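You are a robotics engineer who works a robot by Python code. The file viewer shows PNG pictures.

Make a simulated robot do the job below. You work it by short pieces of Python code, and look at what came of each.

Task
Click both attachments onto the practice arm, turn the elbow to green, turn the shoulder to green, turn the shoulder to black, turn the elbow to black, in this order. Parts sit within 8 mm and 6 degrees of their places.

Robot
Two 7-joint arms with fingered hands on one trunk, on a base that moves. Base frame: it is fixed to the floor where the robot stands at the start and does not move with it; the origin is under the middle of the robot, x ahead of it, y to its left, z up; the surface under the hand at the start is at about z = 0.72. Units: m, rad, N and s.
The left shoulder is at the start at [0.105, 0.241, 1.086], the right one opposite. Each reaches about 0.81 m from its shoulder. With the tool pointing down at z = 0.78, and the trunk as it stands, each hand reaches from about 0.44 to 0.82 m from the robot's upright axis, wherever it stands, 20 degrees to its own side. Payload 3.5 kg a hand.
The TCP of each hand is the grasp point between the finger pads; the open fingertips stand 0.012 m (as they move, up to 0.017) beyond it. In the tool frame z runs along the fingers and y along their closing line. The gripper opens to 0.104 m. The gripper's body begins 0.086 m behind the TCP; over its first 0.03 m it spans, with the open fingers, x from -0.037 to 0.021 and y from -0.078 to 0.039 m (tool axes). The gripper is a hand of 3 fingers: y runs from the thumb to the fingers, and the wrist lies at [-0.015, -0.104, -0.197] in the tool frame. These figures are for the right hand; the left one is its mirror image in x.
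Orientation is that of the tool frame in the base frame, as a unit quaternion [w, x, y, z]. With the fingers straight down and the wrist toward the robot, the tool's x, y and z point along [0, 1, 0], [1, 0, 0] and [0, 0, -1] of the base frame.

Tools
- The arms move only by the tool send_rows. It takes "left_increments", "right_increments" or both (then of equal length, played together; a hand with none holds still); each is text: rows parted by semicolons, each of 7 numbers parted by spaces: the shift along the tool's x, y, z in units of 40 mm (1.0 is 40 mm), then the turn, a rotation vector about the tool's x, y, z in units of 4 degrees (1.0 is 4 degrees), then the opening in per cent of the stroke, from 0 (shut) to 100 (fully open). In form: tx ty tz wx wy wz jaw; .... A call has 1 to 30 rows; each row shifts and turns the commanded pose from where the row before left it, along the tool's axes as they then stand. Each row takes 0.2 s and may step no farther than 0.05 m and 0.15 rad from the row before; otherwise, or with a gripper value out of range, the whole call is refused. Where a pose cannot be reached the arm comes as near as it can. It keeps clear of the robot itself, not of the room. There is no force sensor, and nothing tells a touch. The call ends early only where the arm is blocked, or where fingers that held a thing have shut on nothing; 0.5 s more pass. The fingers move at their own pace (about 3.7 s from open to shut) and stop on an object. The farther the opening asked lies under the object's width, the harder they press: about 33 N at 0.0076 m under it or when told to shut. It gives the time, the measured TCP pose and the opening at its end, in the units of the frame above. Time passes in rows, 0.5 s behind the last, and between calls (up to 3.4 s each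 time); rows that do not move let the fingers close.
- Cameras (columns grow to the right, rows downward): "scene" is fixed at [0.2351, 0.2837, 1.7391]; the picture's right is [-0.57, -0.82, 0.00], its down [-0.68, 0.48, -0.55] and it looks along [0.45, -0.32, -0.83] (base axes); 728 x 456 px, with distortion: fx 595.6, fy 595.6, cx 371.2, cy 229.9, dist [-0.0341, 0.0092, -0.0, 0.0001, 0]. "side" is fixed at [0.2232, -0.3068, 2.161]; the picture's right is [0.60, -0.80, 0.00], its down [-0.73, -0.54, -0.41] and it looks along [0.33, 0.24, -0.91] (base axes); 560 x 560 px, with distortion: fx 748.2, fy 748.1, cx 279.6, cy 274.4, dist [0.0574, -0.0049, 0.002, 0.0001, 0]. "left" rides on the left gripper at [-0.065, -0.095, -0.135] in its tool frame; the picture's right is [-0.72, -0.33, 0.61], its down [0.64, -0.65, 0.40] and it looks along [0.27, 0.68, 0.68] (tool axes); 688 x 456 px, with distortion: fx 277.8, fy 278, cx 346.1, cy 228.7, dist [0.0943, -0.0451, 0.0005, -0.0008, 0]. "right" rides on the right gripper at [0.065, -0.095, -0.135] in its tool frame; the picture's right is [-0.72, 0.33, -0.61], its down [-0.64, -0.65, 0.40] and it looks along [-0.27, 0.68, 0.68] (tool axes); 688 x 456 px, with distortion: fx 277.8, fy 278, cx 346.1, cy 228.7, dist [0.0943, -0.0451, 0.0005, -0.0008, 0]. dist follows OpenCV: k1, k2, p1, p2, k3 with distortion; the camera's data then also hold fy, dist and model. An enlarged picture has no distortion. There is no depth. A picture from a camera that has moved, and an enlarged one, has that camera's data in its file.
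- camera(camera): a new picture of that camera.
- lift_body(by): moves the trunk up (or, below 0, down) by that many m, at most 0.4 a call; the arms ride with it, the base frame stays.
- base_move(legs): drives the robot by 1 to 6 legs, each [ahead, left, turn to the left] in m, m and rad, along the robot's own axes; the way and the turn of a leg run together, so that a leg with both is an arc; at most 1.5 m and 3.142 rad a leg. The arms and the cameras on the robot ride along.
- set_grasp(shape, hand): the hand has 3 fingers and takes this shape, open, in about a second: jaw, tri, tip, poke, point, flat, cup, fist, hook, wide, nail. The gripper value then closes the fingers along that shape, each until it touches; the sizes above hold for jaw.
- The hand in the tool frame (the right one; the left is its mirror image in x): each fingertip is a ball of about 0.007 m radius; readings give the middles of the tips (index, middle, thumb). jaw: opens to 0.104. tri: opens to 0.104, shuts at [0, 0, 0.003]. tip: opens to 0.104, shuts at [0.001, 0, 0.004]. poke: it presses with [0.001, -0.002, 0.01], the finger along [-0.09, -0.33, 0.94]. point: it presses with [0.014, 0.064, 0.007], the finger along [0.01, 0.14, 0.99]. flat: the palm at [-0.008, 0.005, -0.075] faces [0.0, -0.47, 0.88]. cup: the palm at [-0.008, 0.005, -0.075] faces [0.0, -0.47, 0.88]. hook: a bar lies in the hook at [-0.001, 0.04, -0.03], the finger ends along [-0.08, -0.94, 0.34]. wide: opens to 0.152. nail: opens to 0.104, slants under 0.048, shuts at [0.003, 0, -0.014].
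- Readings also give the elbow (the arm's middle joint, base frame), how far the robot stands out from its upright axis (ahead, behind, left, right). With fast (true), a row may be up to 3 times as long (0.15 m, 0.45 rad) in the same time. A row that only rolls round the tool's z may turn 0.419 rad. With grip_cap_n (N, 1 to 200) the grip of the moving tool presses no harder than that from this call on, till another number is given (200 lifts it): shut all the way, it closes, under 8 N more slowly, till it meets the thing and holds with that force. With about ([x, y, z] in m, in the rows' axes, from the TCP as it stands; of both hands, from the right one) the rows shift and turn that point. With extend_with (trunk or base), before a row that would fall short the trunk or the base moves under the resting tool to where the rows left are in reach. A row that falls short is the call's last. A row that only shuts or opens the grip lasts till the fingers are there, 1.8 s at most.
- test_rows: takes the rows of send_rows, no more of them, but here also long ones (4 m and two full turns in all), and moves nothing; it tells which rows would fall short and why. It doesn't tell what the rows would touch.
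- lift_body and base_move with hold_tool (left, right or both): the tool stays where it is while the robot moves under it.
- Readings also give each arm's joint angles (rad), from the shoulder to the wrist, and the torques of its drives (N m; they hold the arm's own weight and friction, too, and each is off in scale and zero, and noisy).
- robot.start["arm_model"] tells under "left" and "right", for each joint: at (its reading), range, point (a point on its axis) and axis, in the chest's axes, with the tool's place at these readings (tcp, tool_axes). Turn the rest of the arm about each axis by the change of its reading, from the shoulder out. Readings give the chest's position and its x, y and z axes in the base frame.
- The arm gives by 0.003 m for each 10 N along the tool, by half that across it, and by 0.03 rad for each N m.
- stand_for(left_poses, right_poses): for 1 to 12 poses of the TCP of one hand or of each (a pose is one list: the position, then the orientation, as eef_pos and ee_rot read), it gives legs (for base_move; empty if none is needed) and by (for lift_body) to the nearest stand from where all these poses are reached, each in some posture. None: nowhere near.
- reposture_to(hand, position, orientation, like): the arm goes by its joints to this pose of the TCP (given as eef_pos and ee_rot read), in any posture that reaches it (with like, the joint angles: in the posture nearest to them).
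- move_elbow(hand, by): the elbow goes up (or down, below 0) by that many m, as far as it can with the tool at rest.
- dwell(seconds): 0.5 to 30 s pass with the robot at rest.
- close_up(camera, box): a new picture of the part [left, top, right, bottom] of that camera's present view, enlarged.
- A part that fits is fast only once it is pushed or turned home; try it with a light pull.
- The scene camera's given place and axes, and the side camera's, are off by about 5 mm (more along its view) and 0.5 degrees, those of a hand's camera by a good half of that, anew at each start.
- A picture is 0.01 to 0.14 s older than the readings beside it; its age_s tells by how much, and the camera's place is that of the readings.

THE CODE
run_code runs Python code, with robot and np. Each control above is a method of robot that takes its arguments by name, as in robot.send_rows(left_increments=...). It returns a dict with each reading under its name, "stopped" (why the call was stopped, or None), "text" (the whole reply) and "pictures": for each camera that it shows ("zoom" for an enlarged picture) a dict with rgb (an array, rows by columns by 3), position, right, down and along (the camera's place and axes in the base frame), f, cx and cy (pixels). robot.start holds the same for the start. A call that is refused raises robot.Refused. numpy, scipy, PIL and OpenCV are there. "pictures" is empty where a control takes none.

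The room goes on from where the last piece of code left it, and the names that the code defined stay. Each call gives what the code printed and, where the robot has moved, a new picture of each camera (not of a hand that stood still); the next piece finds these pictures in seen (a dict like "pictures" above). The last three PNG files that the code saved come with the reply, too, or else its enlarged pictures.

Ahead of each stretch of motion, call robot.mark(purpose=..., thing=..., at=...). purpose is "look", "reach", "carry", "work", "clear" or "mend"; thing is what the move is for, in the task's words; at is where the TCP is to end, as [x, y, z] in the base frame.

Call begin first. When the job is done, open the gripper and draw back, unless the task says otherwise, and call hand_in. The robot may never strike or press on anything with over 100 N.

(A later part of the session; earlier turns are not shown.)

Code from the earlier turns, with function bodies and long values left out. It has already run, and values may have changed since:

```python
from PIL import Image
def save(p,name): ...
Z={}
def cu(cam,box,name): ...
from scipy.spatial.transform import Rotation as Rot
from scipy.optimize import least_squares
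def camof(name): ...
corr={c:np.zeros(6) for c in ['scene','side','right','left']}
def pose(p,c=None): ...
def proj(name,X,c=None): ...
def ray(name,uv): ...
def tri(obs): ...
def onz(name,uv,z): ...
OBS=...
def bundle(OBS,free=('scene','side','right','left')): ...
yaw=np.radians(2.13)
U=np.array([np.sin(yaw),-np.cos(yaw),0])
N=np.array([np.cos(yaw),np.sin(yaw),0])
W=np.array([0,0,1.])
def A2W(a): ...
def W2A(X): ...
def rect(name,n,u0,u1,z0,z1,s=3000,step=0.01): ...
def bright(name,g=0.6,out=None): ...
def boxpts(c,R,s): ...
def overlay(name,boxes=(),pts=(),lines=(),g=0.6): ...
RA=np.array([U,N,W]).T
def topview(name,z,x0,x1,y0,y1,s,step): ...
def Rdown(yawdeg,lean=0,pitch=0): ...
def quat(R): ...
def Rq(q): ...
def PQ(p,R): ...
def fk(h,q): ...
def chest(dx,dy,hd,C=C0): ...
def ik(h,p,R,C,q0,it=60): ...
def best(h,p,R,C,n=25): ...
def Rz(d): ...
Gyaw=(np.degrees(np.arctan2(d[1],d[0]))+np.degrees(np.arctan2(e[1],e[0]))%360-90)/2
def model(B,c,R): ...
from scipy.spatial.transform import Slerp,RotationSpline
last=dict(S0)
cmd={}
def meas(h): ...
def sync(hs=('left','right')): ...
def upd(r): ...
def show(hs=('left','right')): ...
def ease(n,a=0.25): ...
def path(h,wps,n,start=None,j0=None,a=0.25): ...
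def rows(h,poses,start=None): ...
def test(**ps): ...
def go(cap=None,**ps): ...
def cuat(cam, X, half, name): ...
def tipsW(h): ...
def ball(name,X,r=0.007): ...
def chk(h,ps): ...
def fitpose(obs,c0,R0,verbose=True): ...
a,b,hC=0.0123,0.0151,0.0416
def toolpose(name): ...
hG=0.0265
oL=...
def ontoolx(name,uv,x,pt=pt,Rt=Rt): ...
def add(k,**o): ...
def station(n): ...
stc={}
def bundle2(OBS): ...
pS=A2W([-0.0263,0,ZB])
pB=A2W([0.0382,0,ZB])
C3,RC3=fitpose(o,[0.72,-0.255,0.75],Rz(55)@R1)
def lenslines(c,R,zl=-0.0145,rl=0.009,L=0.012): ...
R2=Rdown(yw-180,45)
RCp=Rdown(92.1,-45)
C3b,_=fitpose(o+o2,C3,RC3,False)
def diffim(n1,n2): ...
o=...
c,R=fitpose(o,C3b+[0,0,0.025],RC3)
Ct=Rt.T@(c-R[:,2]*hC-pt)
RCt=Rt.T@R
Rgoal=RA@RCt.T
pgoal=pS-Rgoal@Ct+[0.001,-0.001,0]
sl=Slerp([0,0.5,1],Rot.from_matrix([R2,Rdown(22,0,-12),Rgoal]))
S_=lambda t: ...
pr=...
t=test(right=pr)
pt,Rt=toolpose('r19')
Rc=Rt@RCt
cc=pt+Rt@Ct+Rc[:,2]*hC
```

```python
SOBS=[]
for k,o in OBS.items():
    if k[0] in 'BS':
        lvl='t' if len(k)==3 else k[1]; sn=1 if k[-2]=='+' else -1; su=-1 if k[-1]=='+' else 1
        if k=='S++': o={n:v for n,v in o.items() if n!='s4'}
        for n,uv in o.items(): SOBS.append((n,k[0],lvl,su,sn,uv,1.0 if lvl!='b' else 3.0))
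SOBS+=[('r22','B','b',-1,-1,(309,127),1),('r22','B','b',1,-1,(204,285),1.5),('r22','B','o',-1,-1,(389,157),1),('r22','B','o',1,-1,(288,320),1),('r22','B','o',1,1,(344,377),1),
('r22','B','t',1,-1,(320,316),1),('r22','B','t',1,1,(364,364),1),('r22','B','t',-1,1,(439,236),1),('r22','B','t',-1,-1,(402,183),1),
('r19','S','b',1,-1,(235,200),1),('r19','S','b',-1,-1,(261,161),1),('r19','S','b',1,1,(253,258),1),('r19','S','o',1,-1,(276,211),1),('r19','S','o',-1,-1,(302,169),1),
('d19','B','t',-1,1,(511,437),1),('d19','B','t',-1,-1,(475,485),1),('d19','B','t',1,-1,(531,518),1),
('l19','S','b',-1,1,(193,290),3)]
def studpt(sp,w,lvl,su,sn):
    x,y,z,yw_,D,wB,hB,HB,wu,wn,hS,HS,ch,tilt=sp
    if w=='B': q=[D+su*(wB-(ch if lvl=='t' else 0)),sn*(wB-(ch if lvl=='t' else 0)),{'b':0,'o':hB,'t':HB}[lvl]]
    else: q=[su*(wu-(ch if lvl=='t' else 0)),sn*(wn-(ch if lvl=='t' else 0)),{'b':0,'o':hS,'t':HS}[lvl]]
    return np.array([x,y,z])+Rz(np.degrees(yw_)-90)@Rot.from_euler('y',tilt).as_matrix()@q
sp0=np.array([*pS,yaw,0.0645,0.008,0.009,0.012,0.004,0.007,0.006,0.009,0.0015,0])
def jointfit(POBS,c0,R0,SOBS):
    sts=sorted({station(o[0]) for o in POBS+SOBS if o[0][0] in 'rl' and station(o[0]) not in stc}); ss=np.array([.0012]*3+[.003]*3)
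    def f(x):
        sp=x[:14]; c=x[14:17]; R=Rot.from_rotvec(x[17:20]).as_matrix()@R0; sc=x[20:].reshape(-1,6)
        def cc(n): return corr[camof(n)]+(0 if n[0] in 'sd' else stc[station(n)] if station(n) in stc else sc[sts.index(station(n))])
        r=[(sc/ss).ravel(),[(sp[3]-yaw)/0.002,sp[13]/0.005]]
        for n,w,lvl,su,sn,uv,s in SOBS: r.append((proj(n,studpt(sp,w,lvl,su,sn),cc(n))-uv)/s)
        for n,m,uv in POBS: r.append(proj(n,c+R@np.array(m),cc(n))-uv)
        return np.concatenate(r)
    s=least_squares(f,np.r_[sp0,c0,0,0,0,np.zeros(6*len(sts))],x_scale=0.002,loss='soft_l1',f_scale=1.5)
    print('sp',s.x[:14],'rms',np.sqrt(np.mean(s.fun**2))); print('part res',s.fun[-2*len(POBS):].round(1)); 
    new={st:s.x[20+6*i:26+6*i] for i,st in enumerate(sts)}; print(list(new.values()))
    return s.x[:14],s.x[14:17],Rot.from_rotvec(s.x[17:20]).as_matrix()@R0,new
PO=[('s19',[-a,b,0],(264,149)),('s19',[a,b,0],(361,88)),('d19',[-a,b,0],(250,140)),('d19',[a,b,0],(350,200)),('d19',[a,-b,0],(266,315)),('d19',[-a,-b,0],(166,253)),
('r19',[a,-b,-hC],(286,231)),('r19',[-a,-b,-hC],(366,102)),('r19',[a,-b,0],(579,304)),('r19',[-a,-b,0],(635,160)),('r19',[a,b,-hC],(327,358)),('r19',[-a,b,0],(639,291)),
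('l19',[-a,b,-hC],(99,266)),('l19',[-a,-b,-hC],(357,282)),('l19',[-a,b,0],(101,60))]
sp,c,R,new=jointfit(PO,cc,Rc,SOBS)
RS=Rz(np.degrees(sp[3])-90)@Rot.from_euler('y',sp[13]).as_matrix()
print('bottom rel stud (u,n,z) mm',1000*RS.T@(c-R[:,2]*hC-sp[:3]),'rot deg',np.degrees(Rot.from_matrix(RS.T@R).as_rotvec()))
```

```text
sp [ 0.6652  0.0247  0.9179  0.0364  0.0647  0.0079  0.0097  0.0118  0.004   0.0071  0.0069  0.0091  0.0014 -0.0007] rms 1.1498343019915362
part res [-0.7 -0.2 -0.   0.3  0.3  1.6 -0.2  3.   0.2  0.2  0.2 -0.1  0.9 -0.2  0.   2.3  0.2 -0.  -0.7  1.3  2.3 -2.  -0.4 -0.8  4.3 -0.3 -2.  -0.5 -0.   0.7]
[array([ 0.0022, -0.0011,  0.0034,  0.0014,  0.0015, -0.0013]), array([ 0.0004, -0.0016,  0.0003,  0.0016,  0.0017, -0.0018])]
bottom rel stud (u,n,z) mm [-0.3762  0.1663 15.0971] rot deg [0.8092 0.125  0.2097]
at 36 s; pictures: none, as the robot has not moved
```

```python
SP=sp.copy(); stc.update(new); SOBS0=list(SOBS)
pS=SP[:3].copy(); pB=pS+SP[4]*U; ZB=SP[2]; O=np.r_[(pS+0.0263*U)[:2],0]
dR=RS@R.T; bot=c-R[:,2]*hC
p0,R0=cmd['right']; Rins=dR@R0; pins=p0+R0@Ct-Rins@Ct+(pS-bot)   # commanded pose with the part just seated
pr=path('right',[(pins+[0,0,0.012],Rins,15),(pins+[0,0,0.003],Rins,15)],8)
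robot.mark(purpose='carry',thing='camera attachment',at=[float(v) for v in pins])
r=go(right=pr)
cu('right',[215,225,375,330],'r23'); bright('r23',0.5)
```

```text
t 38.3 stopped None chest [0.2888, -0.0099, 1.0886]
right [0.6622 0.0217 0.9523] err mm [-1.5  0.2  1.5] deg [-0.38 -0.02  0.17] w 0.0299 
  q [1.929, 0.38, -1.611, 2.248, 0.77, -0.986, 0.166] tq [7.92, 0.47, 8.84, -1.08, -0.82, -0.02, 0.04] elbow [0.5634, -0.3626, 1.1168] 
  tips [[0.0059, 0.0208, 0.0035], [-0.0108, 0.0208, 0.0034], [0.0, -0.0247, 0.0033]]
at 38 s; pictures: scene, right, side, r23.png
```

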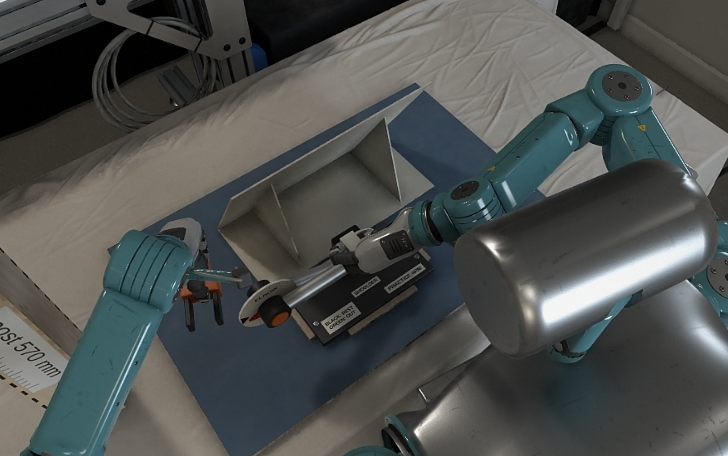

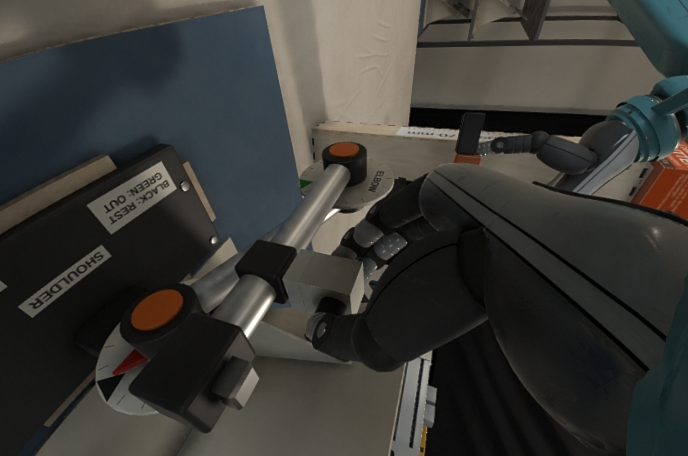

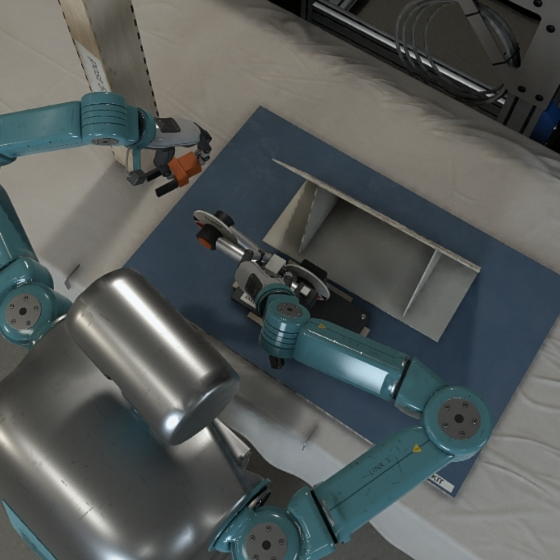

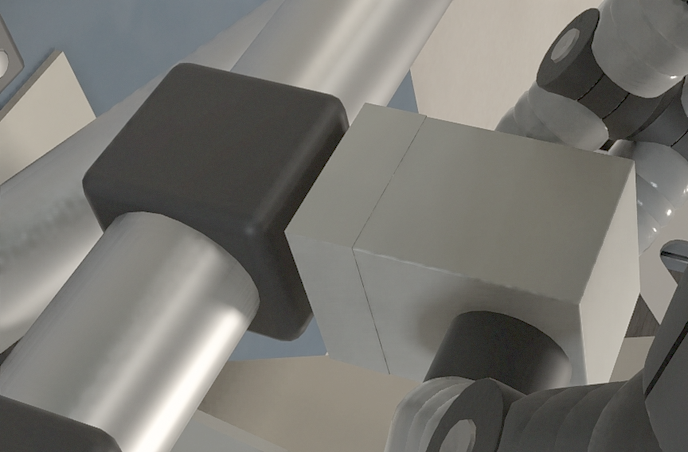

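```python
cu('side',[245,235,340,330],'d23')
pr=path('right',[(pins+[0,0,-0.0035],Rins,15)],6)
robot.mark(purpose='work',thing='camera attachment',at=[float(v) for v in pins])
r=go(right=pr)
cu('right',[215,225,375,330],'r24'); bright('r24',0.5,'a'); cu('side',[245,235,340,330],'d24'); Image.fromarray(diffim('d23','d24')).save('b.png')
cu('left',[590,60,688,150],'l24'); bright('l24',0.5,'c')
```

```text
t 39.6 stopped None chest [0.2886, -0.0098, 1.0887]
right [0.6629 0.023  0.948 ] err mm [-0.8  1.5  3.7] deg [-0.26 -0.38  0.21] w 0.0305 
  q [1.913, 0.379, -1.618, 2.248, 0.747, -0.988, 0.169] tq [6.11, 0.03, 6.42, -1.06, 0.4, -0.22, 0.17] elbow [0.5615, -0.3639, 1.1149] 
  tips [[0.0061, 0.0194, 0.0041], [-0.0114, 0.0199, 0.003], [0.0, -0.0247, 0.0033]]
at 40 s; pictures: scene, right, side, b.png, l24.png, c.png
```

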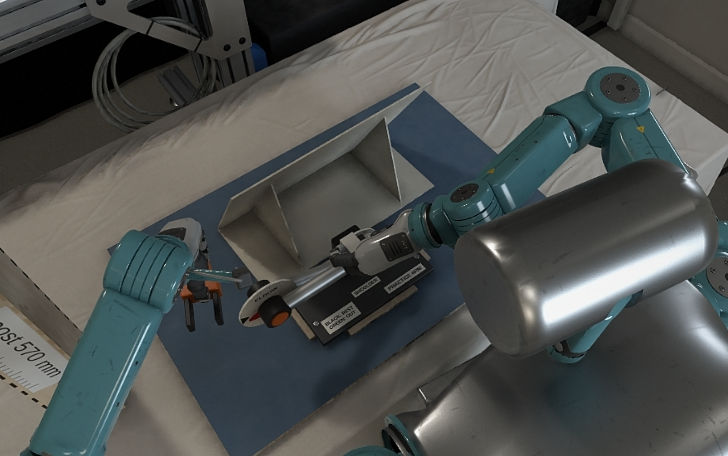

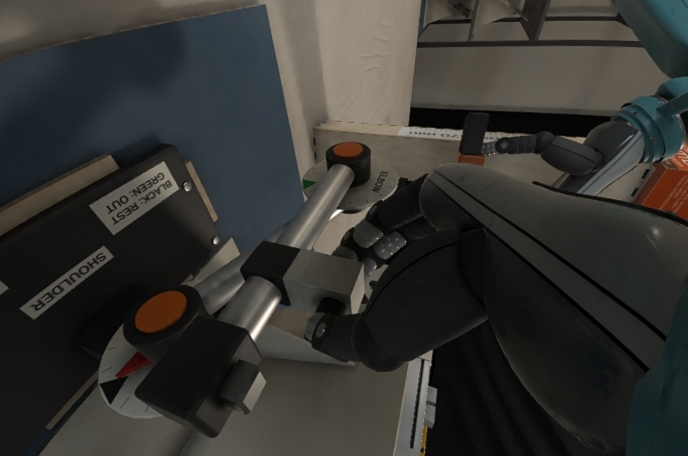

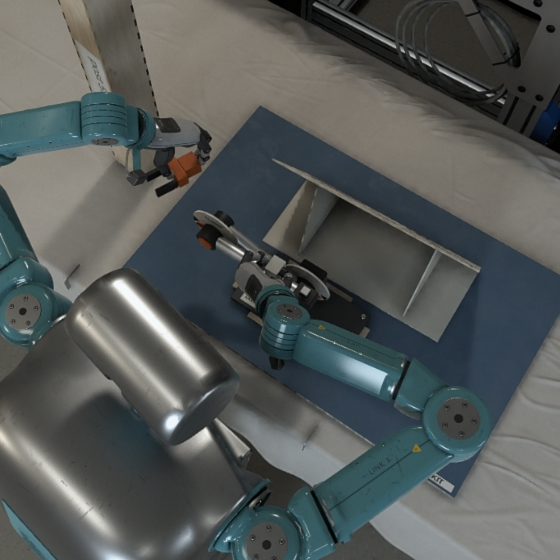

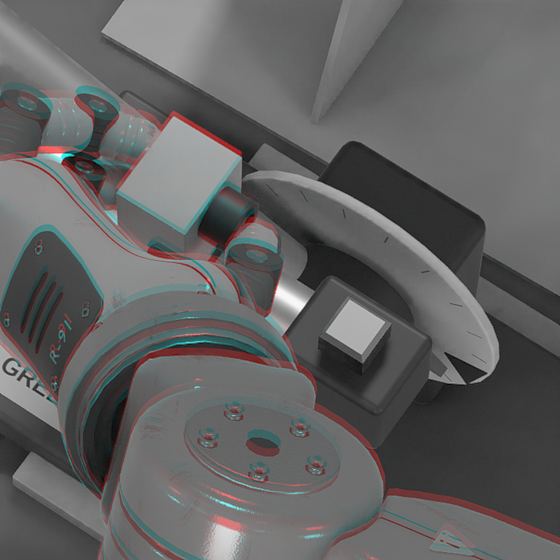

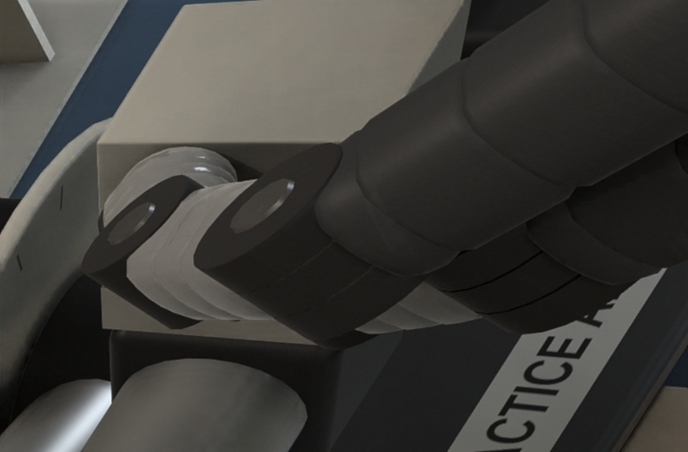

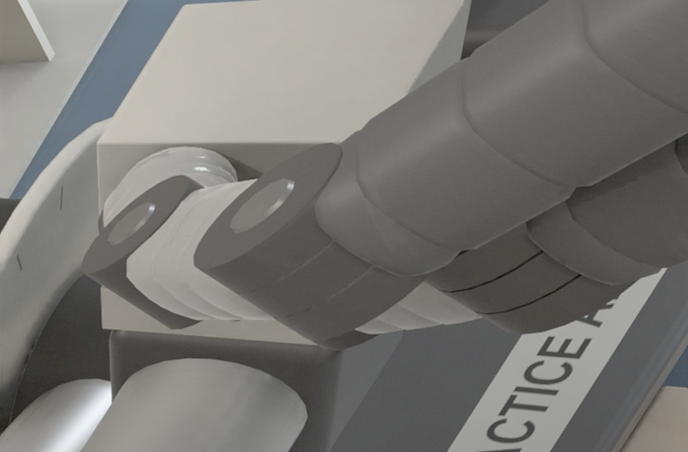

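```python
def force(h,tq0,tq=None):
    q=last[h+'_joint angles']; x,Rx,pts,axs=fk(h,q); J=np.cross(axs,x-pts); Cm=np.array(last['chest axes']).T
    d=np.array(last[h+'_joint torques'] if tq is None else tq)-np.array(tq0); w=1/np.array([.3,.3,.25,.25,.06,.06,.06])
    F=np.linalg.lstsq(J*w[:,None],d*w,rcond=None)[0]; return Cm@F   # force of the hand on the thing
tqR0=[7.92, 0.47, 8.84, -1.08, -0.82, -0.02, 0.04]
print(force('right',tqR0))
def blockbox(u,lu): return boxpts(pS+u*U+[0,0,-0.015],RA,np.array([lu,0.030,0.030]))
Image.fromarray(diffim('r23','r24')).save('b.png'); bright('r24',0.45,'a')
cs=corr['left']+stc[station('l19')]
for dz in(0,0.001,0.002): print(dz,proj('l24',pS+[0,0,dz]+RA@[-a,b,0],cs),proj('l24',pS+[0,0,dz]+RA@[-a,b,hC],cs))
print(Z['l24']['position'],Z['l19']['position'])
```

```text
[-1.4137 -0.5389 -6.1546]
0 [107.5711 326.5683] [100.9293 140.9473]
0.001 [107.4306 322.6391] [100.7469 135.8482]
0.002 [107.2891 318.6867] [100.5632 130.7148]
[0.5885 0.221  1.1654] [0.5886 0.221  1.1654]
at 40 s; pictures: b.png, a.png
```

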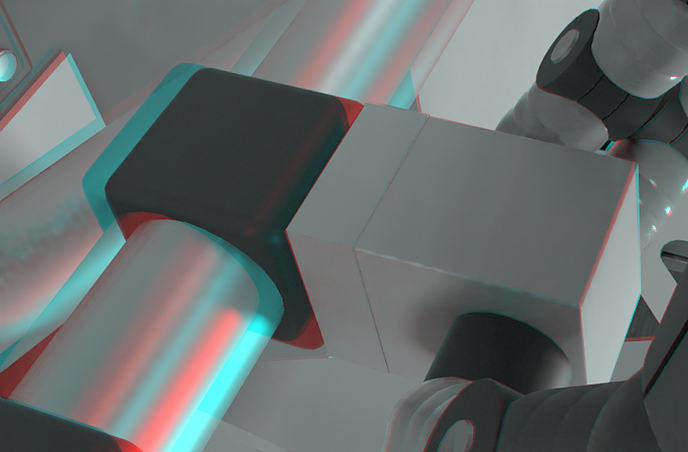

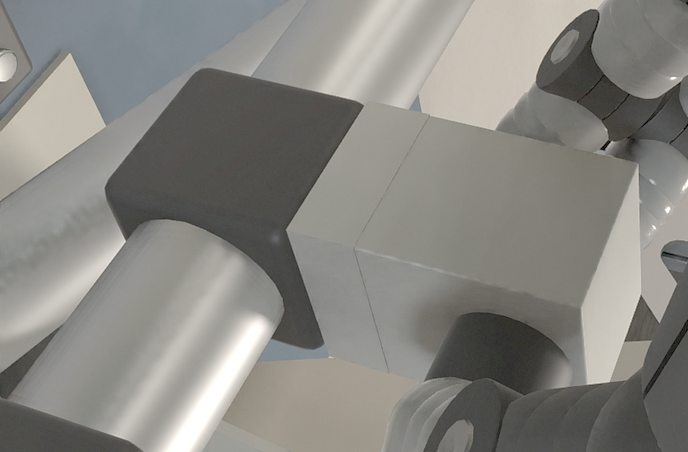

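```python
pr=path('right',[(pins+[0,0,-0.0065],Rins,15)],3); pr+=[pr[-1]]*2
pr+=path('right',[(pins+[0,0,0.003],Rins,15)],7,start=pr[-1][:2])
r=go(right=pr); print(force('right',tqR0))
cu('right',[215,225,375,330],'r25'); bright('r25',0.5,'a'); cu('side',[245,235,340,330],'d25'); cu('left',[590,60,688,150],'l25')
bright('r25',0.45,'a'); Image.fromarray(diffim('d24','d25')).save('b.png'); Image.fromarray(diffim('l24','l25')).save('c.png')
```

```text
t 42.5 stopped None chest [0.2895, -0.0101, 1.0897]
right [0.6627 0.0229 0.9481] err mm [-1.   1.4 -2.7] deg [-0.17 -0.01  0.26] w 0.0298 
  q [1.916, 0.384, -1.613, 2.248, 0.759, -0.983, 0.164] tq [8.0, 1.65, 10.96, -0.21, -0.96, -0.08, 0.04] elbow [0.5586, -0.3635, 1.113] 
  tips [[0.0065, 0.021, 0.0043], [-0.0098, 0.021, 0.0036], [0.0008, -0.0254, 0.0026]]
[-3.3808 -3.6324  5.1207]
at 42 s; pictures: scene, side, a.png, b.png, c.png
```

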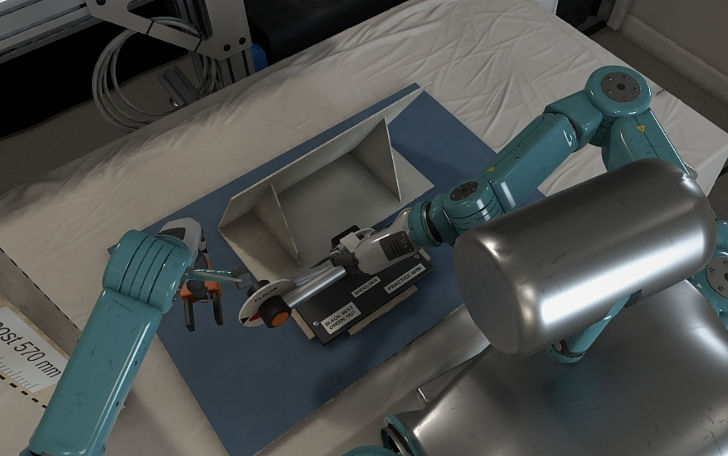

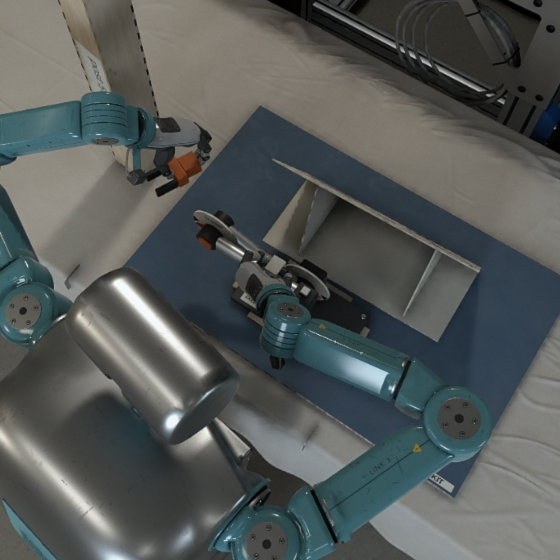

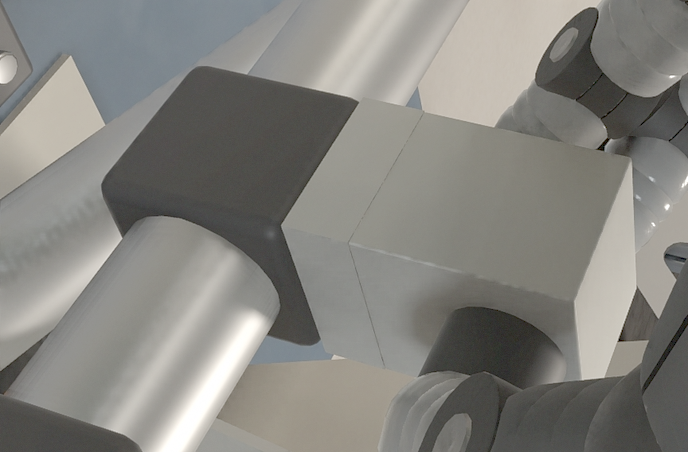

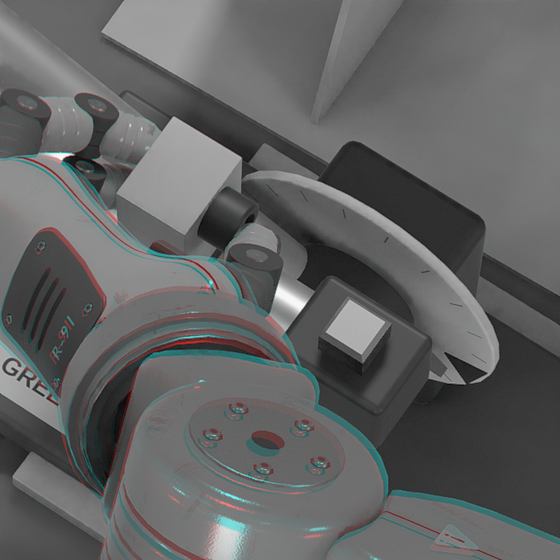

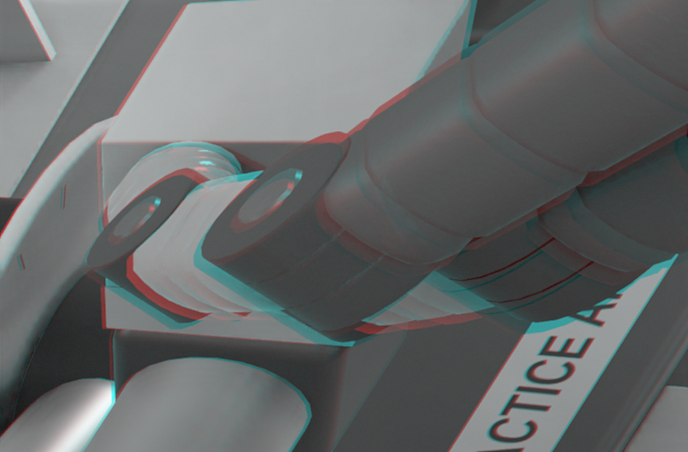

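```python
def proj(name,X,c=None):
    p=Z[name]
    if c is None: c=corr[camof(name)]+stc.get(station(name),0)
    R,t=pose(p,c); q=(np.atleast_2d(X)-t)@R
    return np.squeeze(np.stack([p['f']*q[:,0]/q[:,2]+p['cx'],p['f']*q[:,1]/q[:,2]+p['cy']],1))
def ray(name,uv):
    p=Z[name]; R,t=pose(p,corr[camof(name)]+stc.get(station(name),0))
    d=R@np.array([(uv[0]-p['cx'])/p['f'],(uv[1]-p['cy'])/p['f'],1]); return t,d/np.linalg.norm(d)
for k,o in {
'elbowcap':dict(l2=(498,323),d5=(175,370),r3=(121,287),r20=(351,90)),
'blackTipE':dict(l2=(350,341),d5=(138,219),r3=(110,175)),
'shcap':dict(l3=(342,320),r21=(275,102)),
'blackTipS':dict(d4=(428,327),r21=(195,272)),
}.items(): X,e=tri(o); print(k,W2A(X),e)
Image.fromarray(np.hstack([rect(n,0.0165,-0.245,-0.105,0.832,0.972) for n in ['l2','r20']])).save('a.png')
Image.fromarray(np.hstack([rect(n,0.0525,-0.06,0.08,0.76,0.90) for n in ['l3','d4','r21']])).save('b.png')
def Rfront(ang):  # fingers forward, closing line down at ang 0; ang = forearm angle, counter-clockwise as the robot sees it
    t=np.radians(ang); y=np.sin(t)*U-np.cos(t)*W; return np.array([np.cross(y,N),y,N]).T
for st in [(0.05,-0.22,0),(0.07,-0.22,10),(0.08,-0.27,15)]:
    C=chest(*st); print(st)
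    for nm,h,p,R in [('Gplace','left',[0.667,-0.047,0.937],Rdown(92)),('Gabove','left',[0.667,-0.047,0.99],Rdown(92)),
        ('t0','left',[0.665,-0.04,0.916],Rfront(0)),('t1','left',[0.657,0.187,1.117],Rfront(90)),('t2','left',[0.663,0.0,1.18],Rfront(35)),('t3','left',[0.675,-0.296,1.035],Rfront(0))]:
        o=best(h,p,R,C,14)
        print(' ',nm,len(o),(round(o[0][0],2),o[0][1].round(2),o[0][2].round(2)) if o else None)
```

```text
elbowcap [-0.1763 -0.0156  0.9018] [0.5, 0.5, 0.3, 0.7]
blackTipE [-0.2124  0.0163  0.901 ] [0.1, 0.2, 0.1]
shcap [0.0117 0.0183 0.8328] [0.1, 0.1]
blackTipS [0.0446 0.0497 0.8209] [0.2, 0.2]
(0.05, -0.22, 0)
  Gplace 5 (np.float64(0.19), array([ 2.18,  0.09, -2.14,  1.04,  1.73, -1.82,  2.38]), array([0.44, 0.02, 1.18]))
  Gabove 3 (np.float64(0.01), array([ 2.18,  0.11, -1.92,  0.98,  1.58, -2.  ,  2.31]), array([0.44, 0.03, 1.18]))
  t0 10 (np.float64(0.38), array([ 1.05,  0.6 , -0.92,  2.13,  0.23, -1.6 , -2.09]), array([0.36, 0.17, 0.92]))
  t1 6 (np.float64(0.69), array([ 0.66,  0.95,  0.29,  1.82,  1.73, -0.93, -2.04]), array([0.25, 0.27, 0.94]))
  t2 10 (np.float64(0.51), array([ 1.74,  0.84, -0.78,  2.  ,  1.14, -1.45, -1.77]), array([0.37, 0.23, 1.09]))
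  t3 6 (np.float64(0.29), array([ 1.94, -0.11, -1.53,  1.45,  0.77, -1.62, -1.58]), array([ 0.45, -0.04,  1.12]))
(0.07, -0.22, 10)
  Gplace 12 (np.float64(0.05), array([ 2.02, -0.16, -1.82,  0.78,  1.43, -1.95,  2.25]), array([0.43, 0.01, 1.14]))
  Gabove 9 (np.float64(0.05), array([ 2.15, -0.21, -1.94,  0.68,  1.59, -1.96,  2.15]), array([ 0.42, -0.  ,  1.17]))
  t0 8 (np.float64(0.49), array([ 1.4 ,  0.48, -1.35,  2.02,  0.36, -1.49, -1.86]), array([0.37, 0.2 , 0.98]))
  t1 11 (np.float64(0.73), array([ 0.94,  0.7 ,  0.05,  1.78,  1.57, -1.04, -2.02]), array([0.27, 0.26, 0.93]))
  t2 9 (np.float64(0.6), array([ 1.95,  0.69, -1.09,  1.91,  1.2 , -1.25, -1.71]), array([0.34, 0.25, 1.13]))
  t3 9 (np.float64(0.05), array([ 1.95, -0.35, -1.53,  1.29,  0.78, -1.54, -1.64]), array([ 0.42, -0.04,  1.13]))
(0.08, -0.27, 15)
  Gplace 9 (np.float64(0.13), array([ 2.22, -0.27, -2.36,  0.79,  1.97, -1.67,  2.15]), array([ 0.41, -0.03,  1.18]))
  Gabove 11 (np.float64(0.11), array([ 2.17, -0.2 , -1.98,  0.71,  1.61, -1.9 ,  2.09]), array([ 0.41, -0.02,  1.18]))
  t0 8 (np.float64(0.5), array([ 1.09,  0.4 , -0.98,  2.01,  0.26, -1.49, -2.25]), array([0.31, 0.14, 0.91]))
  t1 7 (np.float64(0.83), array([ 1.06,  0.58,  0.06,  1.58,  1.6 , -1.18, -2.17]), array([0.27, 0.21, 0.94]))
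  t2 6 (np.float64(0.66), array([ 1.92,  0.69, -1.05,  1.85,  1.27, -1.2 , -1.86]), array([0.31, 0.22, 1.13]))
  t3 6 (np.float64(0.12), array([ 1.98, -0.28, -1.55,  1.42,  0.81, -1.5 , -1.62]), array([ 0.42, -0.05,  1.13]))
at 42 s; pictures: a.png, b.png
```

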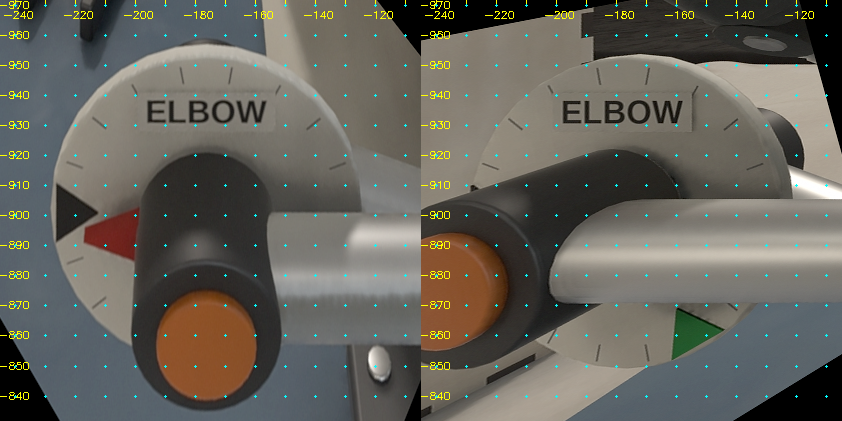

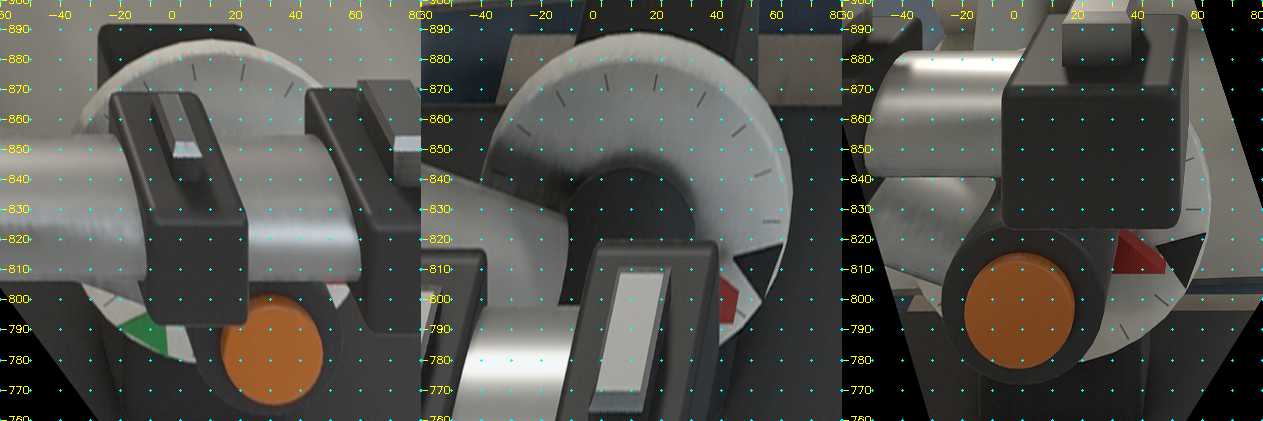

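```python
Rpark=Rdown(79,-45); ppark=np.array([0.74,-0.36,0.93])
pr=[(pins+[0,0,0.0005],Rins,30),(pins+[0,0,0.0005],Rins,52)]+path('right',[(pins-0.04*Rins[:,2]+[0,0,0.012],Rins,52),([0.64,-0.12,1.0],Rdown(88,-45),52),(ppark,Rpark,52)],18,start=(pins+[0,0,0.0005],Rins),j0=52); chk('right',pr)
for p_,R_,_ in pr[1:9]: print(W2A(p_+R_@[0,0.035,0.004]))
t=test(right=pr)
if t['text'].startswith('every'):
    robot.mark(purpose='clear',thing='camera attachment',at=[float(v) for v in ppark])
    r=go(right=pr)
    cu('scene',[320,205,410,280],'s26'); bright('s26')
```

```text
right max step 0.04247532067636454 0.01938427131168819
[-0.0581  0.0009  0.9454]
[-0.0583 -0.0032  0.951 ]
[-0.0584 -0.0133  0.9643]
[-0.0582 -0.0256  0.981 ]
[-0.0533 -0.0273  0.9879]
[-0.0275 -0.027   0.9922]
[ 0.0121 -0.0267  0.9952]
[ 0.0546 -0.026   0.9968]
every row is in reach
right fingertips at the last pose, as now bent (base frame): [[0.742, -0.338, 0.923], [0.752, -0.34, 0.935], [0.736, -0.384, 0.927]]
t 47.5 stopped None chest [0.2872, -0.0097, 1.0906]
right [ 0.7381 -0.3589  0.9299] err mm [-1.9  1.1 -0.1] deg [-0.    0.37  0.3 ] w 0.0541 
  q [1.813, 1.379, -1.592, 1.997, 1.742, -0.597, -1.243] tq [5.26, 0.01, 10.15, -0.52, 0.2, 0.29, 0.08] elbow [0.3347, -0.5503, 1.0885] 
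  tips [[0.0055, 0.0338, 0.0034], [-0.0112, 0.0335, 0.0036], [-0.0003, -0.0364, 0.0035]]
at 48 s; pictures: scene, right, side, s26.png
```

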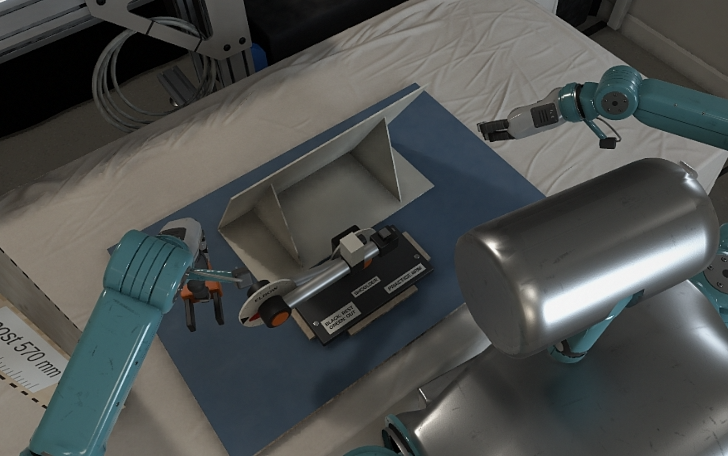

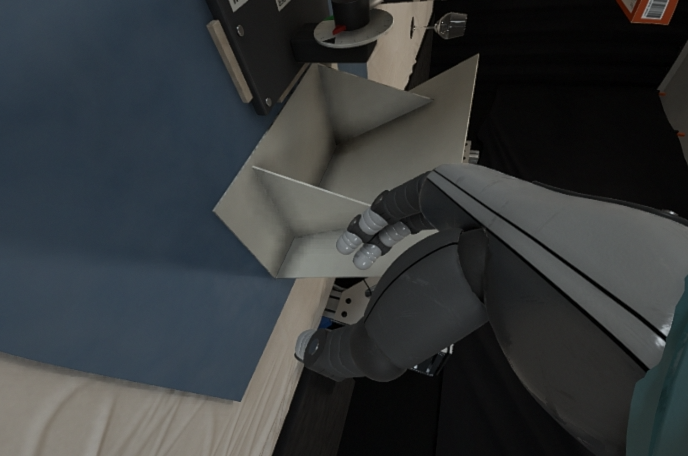

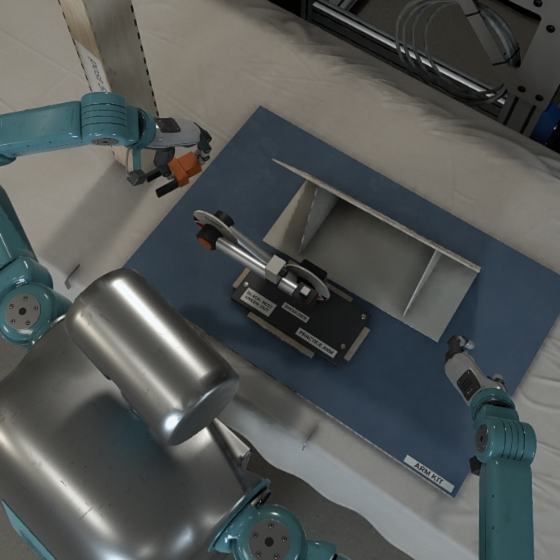

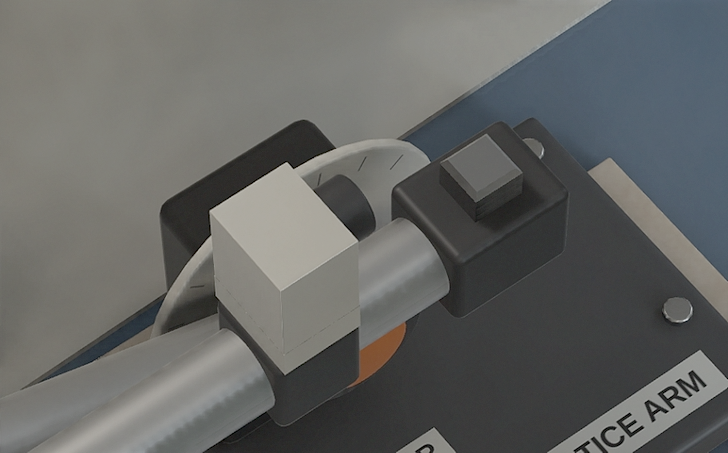

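```python
robot.mark(purpose='carry',thing='gripper attachment',at=[float(v) for v in pB+[0,-0.006,0.02]])
r=upd(robot.base_move(legs=[[-0.127,-0.247,0.106]])); sync(); print(r['text'])
cu('left',[300,230,450,360],'l27'); Image.fromarray(diffim('l12','l27')).save('a.png')
pt,Rt=toolpose('l12'); c,R=fitpose(oL,pt+[0.008,0,0.008],Rz(Gyaw))
Gt=Rt.T@(c-R[:,2]*hG-pt); RGt=Rt.T@R; print(Gt,'\n',RGt)
RGp=RA@RGt.T; pGp=pB-RGp@Gt; print(pGp,np.degrees(Rot.from_matrix(RGp@Rdown(92.1).T).as_rotvec()))
pl=path('left',[([0.60,-0.02,1.005],Rdown(45),0),(pGp+[-0.012,-0.008,0.036],RGp,0),(pGp+[0,0,0.019],RGp,0)],22,a=0.15); chk('left',pl)
test(left=pl+[(pGp-[0,0,0.008],RGp,0)])
```

```text
time_s: 49.9
left_eef_pos: [0.5339, 0.0605, 1.0302]
left_ee_rot: [0.0, 0.789, 0.615, 0.0]
left_grip_width: 0.0396
left_shape: jaw
left_fingertips: [[-0.0061, 0.029, 0.0035], [0.0111, 0.0307, 0.0044], [0.0009, -0.0307, 0.0035]]
left_joint angles: [2.023, 1.342, -1.26, 2.19, 1.538, -1.436, 0.628]
left_joint torques: [7.48, -1.57, 5.86, -2.21, -0.18, 0.47, -0.03]
left_elbow: [0.2618, 0.2902, 1.1153]
right_eef_pos: [0.6354, -0.5402, 0.9297]
right_ee_rot: [0.381, 0.038, 0.924, -0.017]
right_grip_width: 0.0541
right_shape: jaw
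right_fingertips: [[0.0055, 0.0338, 0.0034], [-0.0112, 0.0335, 0.0036], [-0.0003, -0.0364, 0.0035]]
right_joint angles: [1.813, 1.379, -1.593, 1.998, 1.737, -0.597, -1.239]
right_joint torques: [5.35, 0.19, 9.83, -0.62, 0.31, 0.28, 0.08]
right_elbow: [0.2543, -0.7704, 1.0845]
trunk travel left (down, up): [-0.185, 0.569]
robot x, y, heading: [0.0679, -0.2372, -0.004]
stands out: [0.595, 0.24, 0.596, 0.595]
chest position: [0.1509, -0.2381, 1.0909]
chest axes: [[0.9712, -0.0011, -0.2382], [0.001, 1.0, -0.0002], [0.2382, 0.0, 0.9712]]
res [-0.6  0.5 -0.4 -1.5 -0.3 -0.4  0.9  0.7  0.3  0.7] sd [0.5344 0.1714 0.6097 0.3706 0.3829 0.2859]
[0.002  0.0082 0.0214] 
 [[ 0.0323 -0.9994  0.01  ]
 [-0.999  -0.0326 -0.0296]
 [ 0.0299 -0.009  -0.9995]]
[ 0.6703 -0.0473  0.9395] [-1.7244  0.4825  1.8908]
left max step 0.014959250965205444 0.1038823871355993
every row is in reach
left fingertips at the last pose, as now bent (base frame): [[0.674, -0.017, 0.927], [0.657, -0.016, 0.927], [0.671, -0.076, 0.93]]
at 50 s; pictures: scene, right, left, side, l27.png, a.png
```

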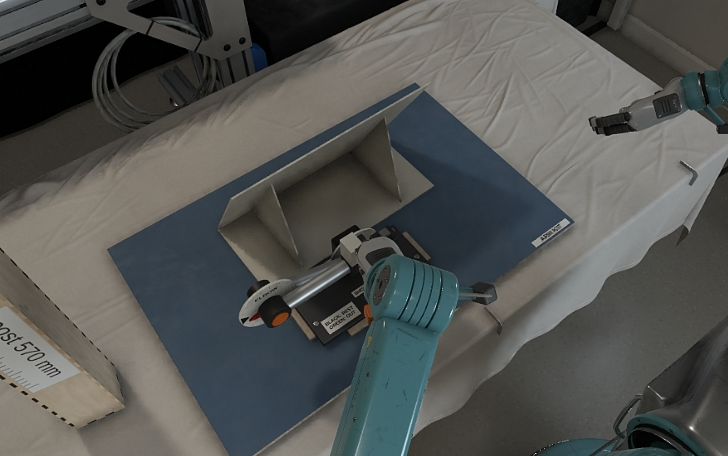

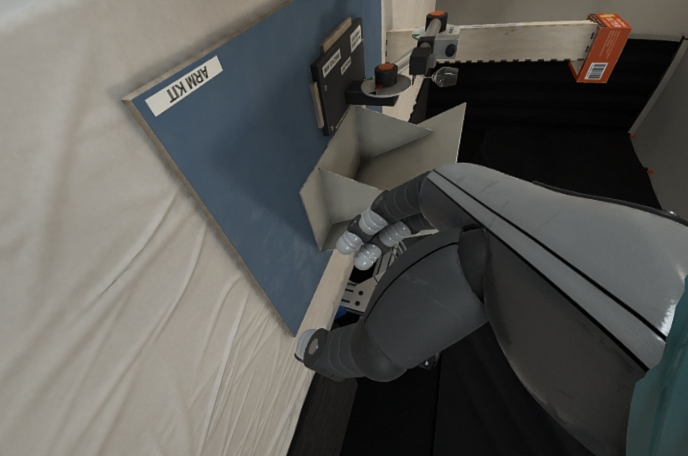

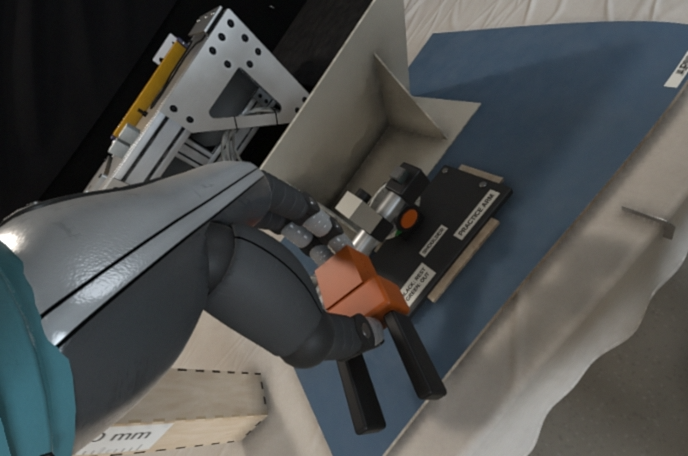

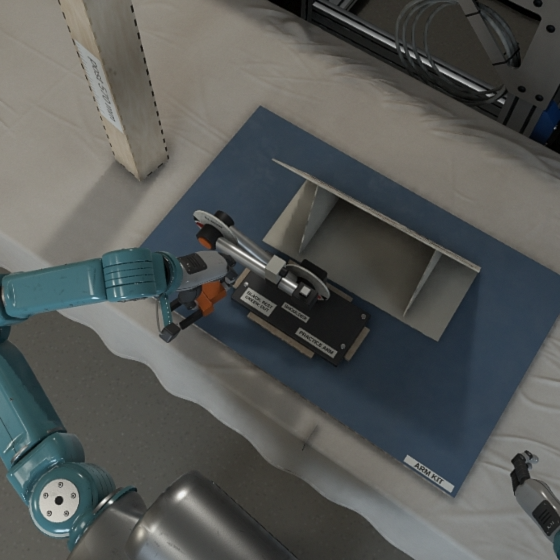

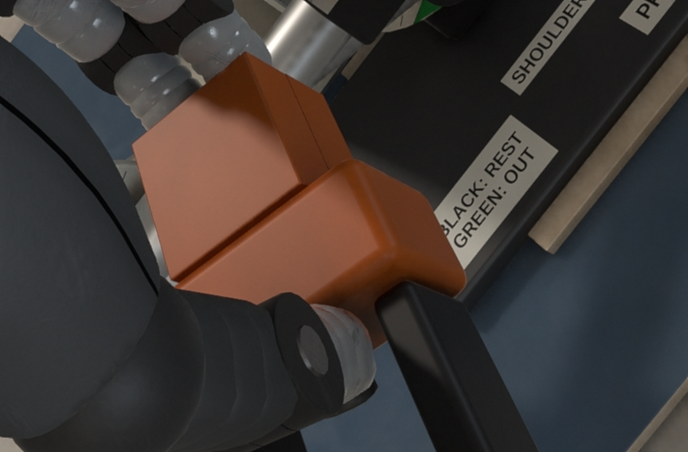

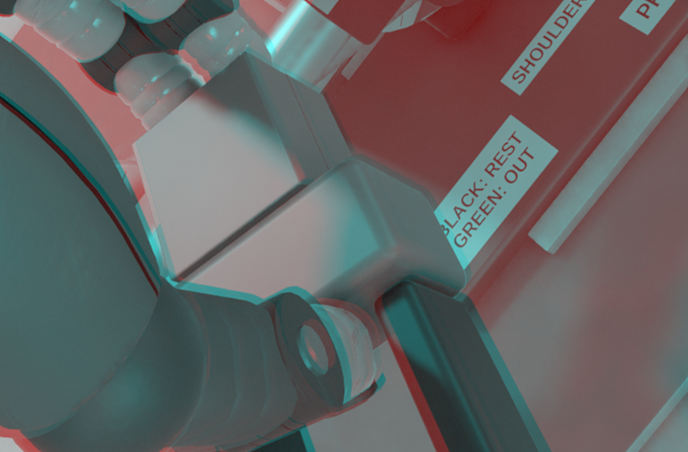

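```python
pl=path('left',[([0.60,-0.02,1.005],Rdown(45),0),(pGp+[-0.012,-0.009,0.036],RGp,0),(pGp+[0,-0.002,0.019],RGp,0)],22,a=0.15)
r=go(cap=18,left=pl)
cu('left',[300,230,450,360],'l28'); cu('scene',[330,195,430,275],'s28'); cu('side',[265,250,350,335],'d28'); cuat('right',pB+[0,0,0.02],34,'r28')
bright('l28',0.55,'a'); bright('r28',0.5,'b'); Image.fromarray(np.hstack([overlay('s28',g=.55)[:452],overlay('d28',g=.55)[:452]])).save('c.png')
```

```text
t 54.6 stopped None chest [0.1503, -0.2394, 1.0903]
left [ 0.6706 -0.0505  0.9601] err mm [ 0.3 -1.2  1.6] deg [ 0.22  0.06 -0.21] w 0.0434 
  q [2.234, 0.18, -2.096, 1.134, 1.74, -1.859, 2.4] tq [15.59, 0.59, 3.86, -2.99, -0.4, -0.33, -0.02] elbow [0.4513, 0.0282, 1.1961] 
  tips [[-0.0061, 0.029, 0.0035], [0.011, 0.0301, 0.0043], [0.0002, -0.0306, 0.0035]]
at 55 s; pictures: scene, left, side, a.png, b.png, c.png
```

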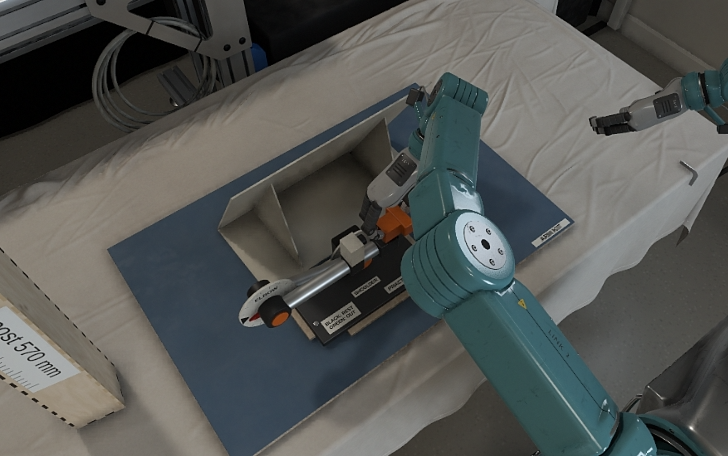

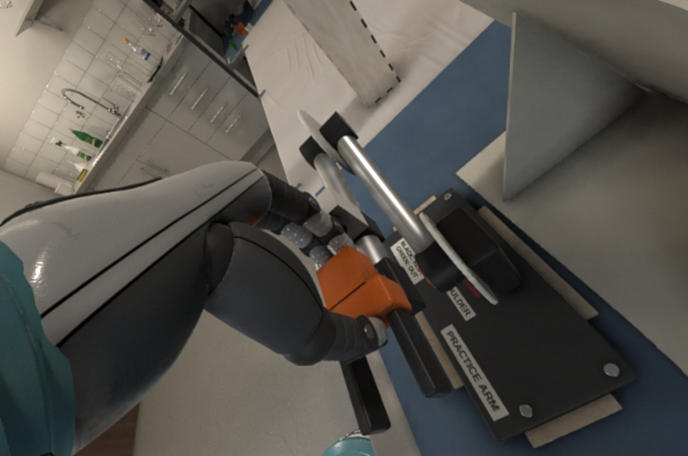

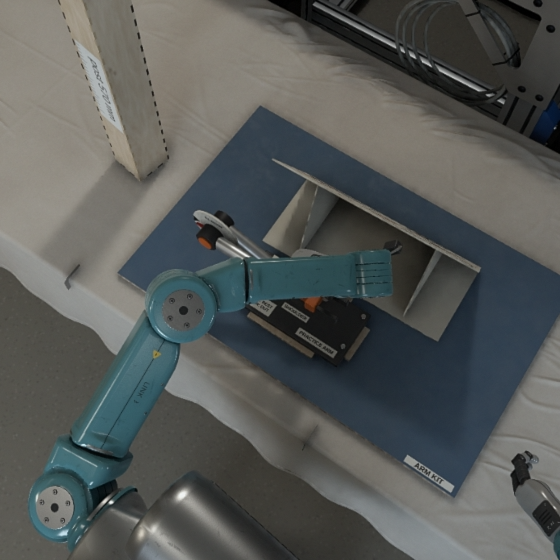

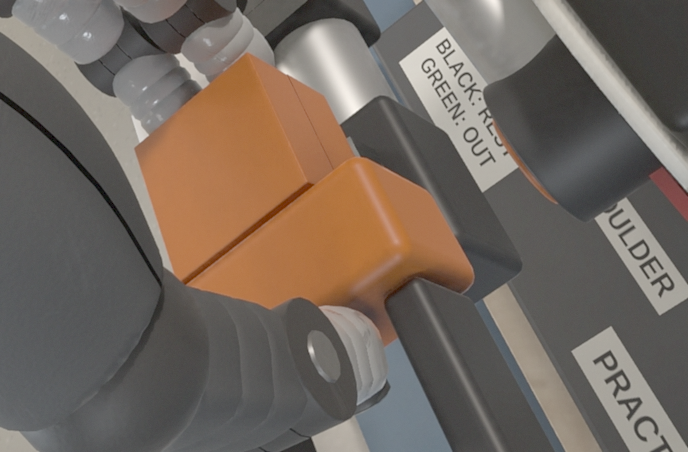

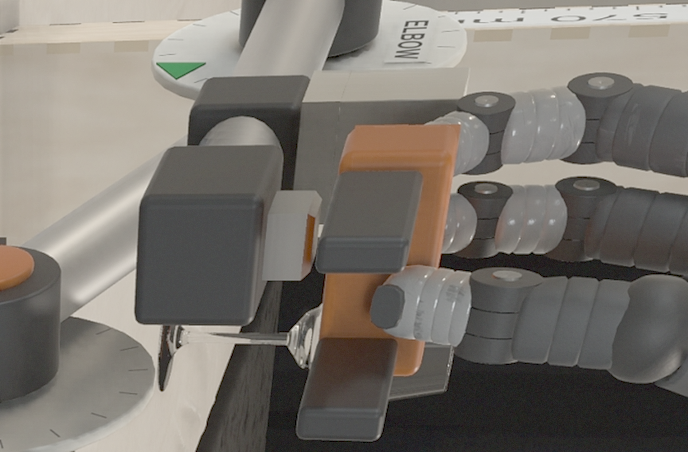

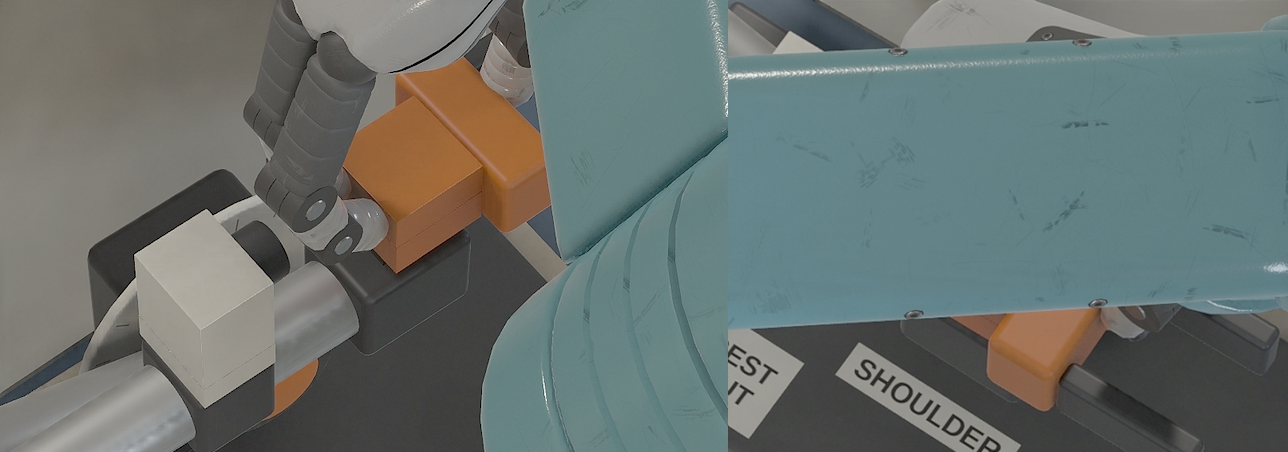

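```python
cu('scene',[362,200,422,250],'s29'); cu('left',[420,290,660,450],'l29'); cuat('right',pB+[0,0,0.012],20,'r29')
bright('s29',0.55,'a'); bright('l29',0.55,'b'); bright('r29',0.5,'c')
```

```text
at 55 s; pictures: a.png, b.png, c.png
```

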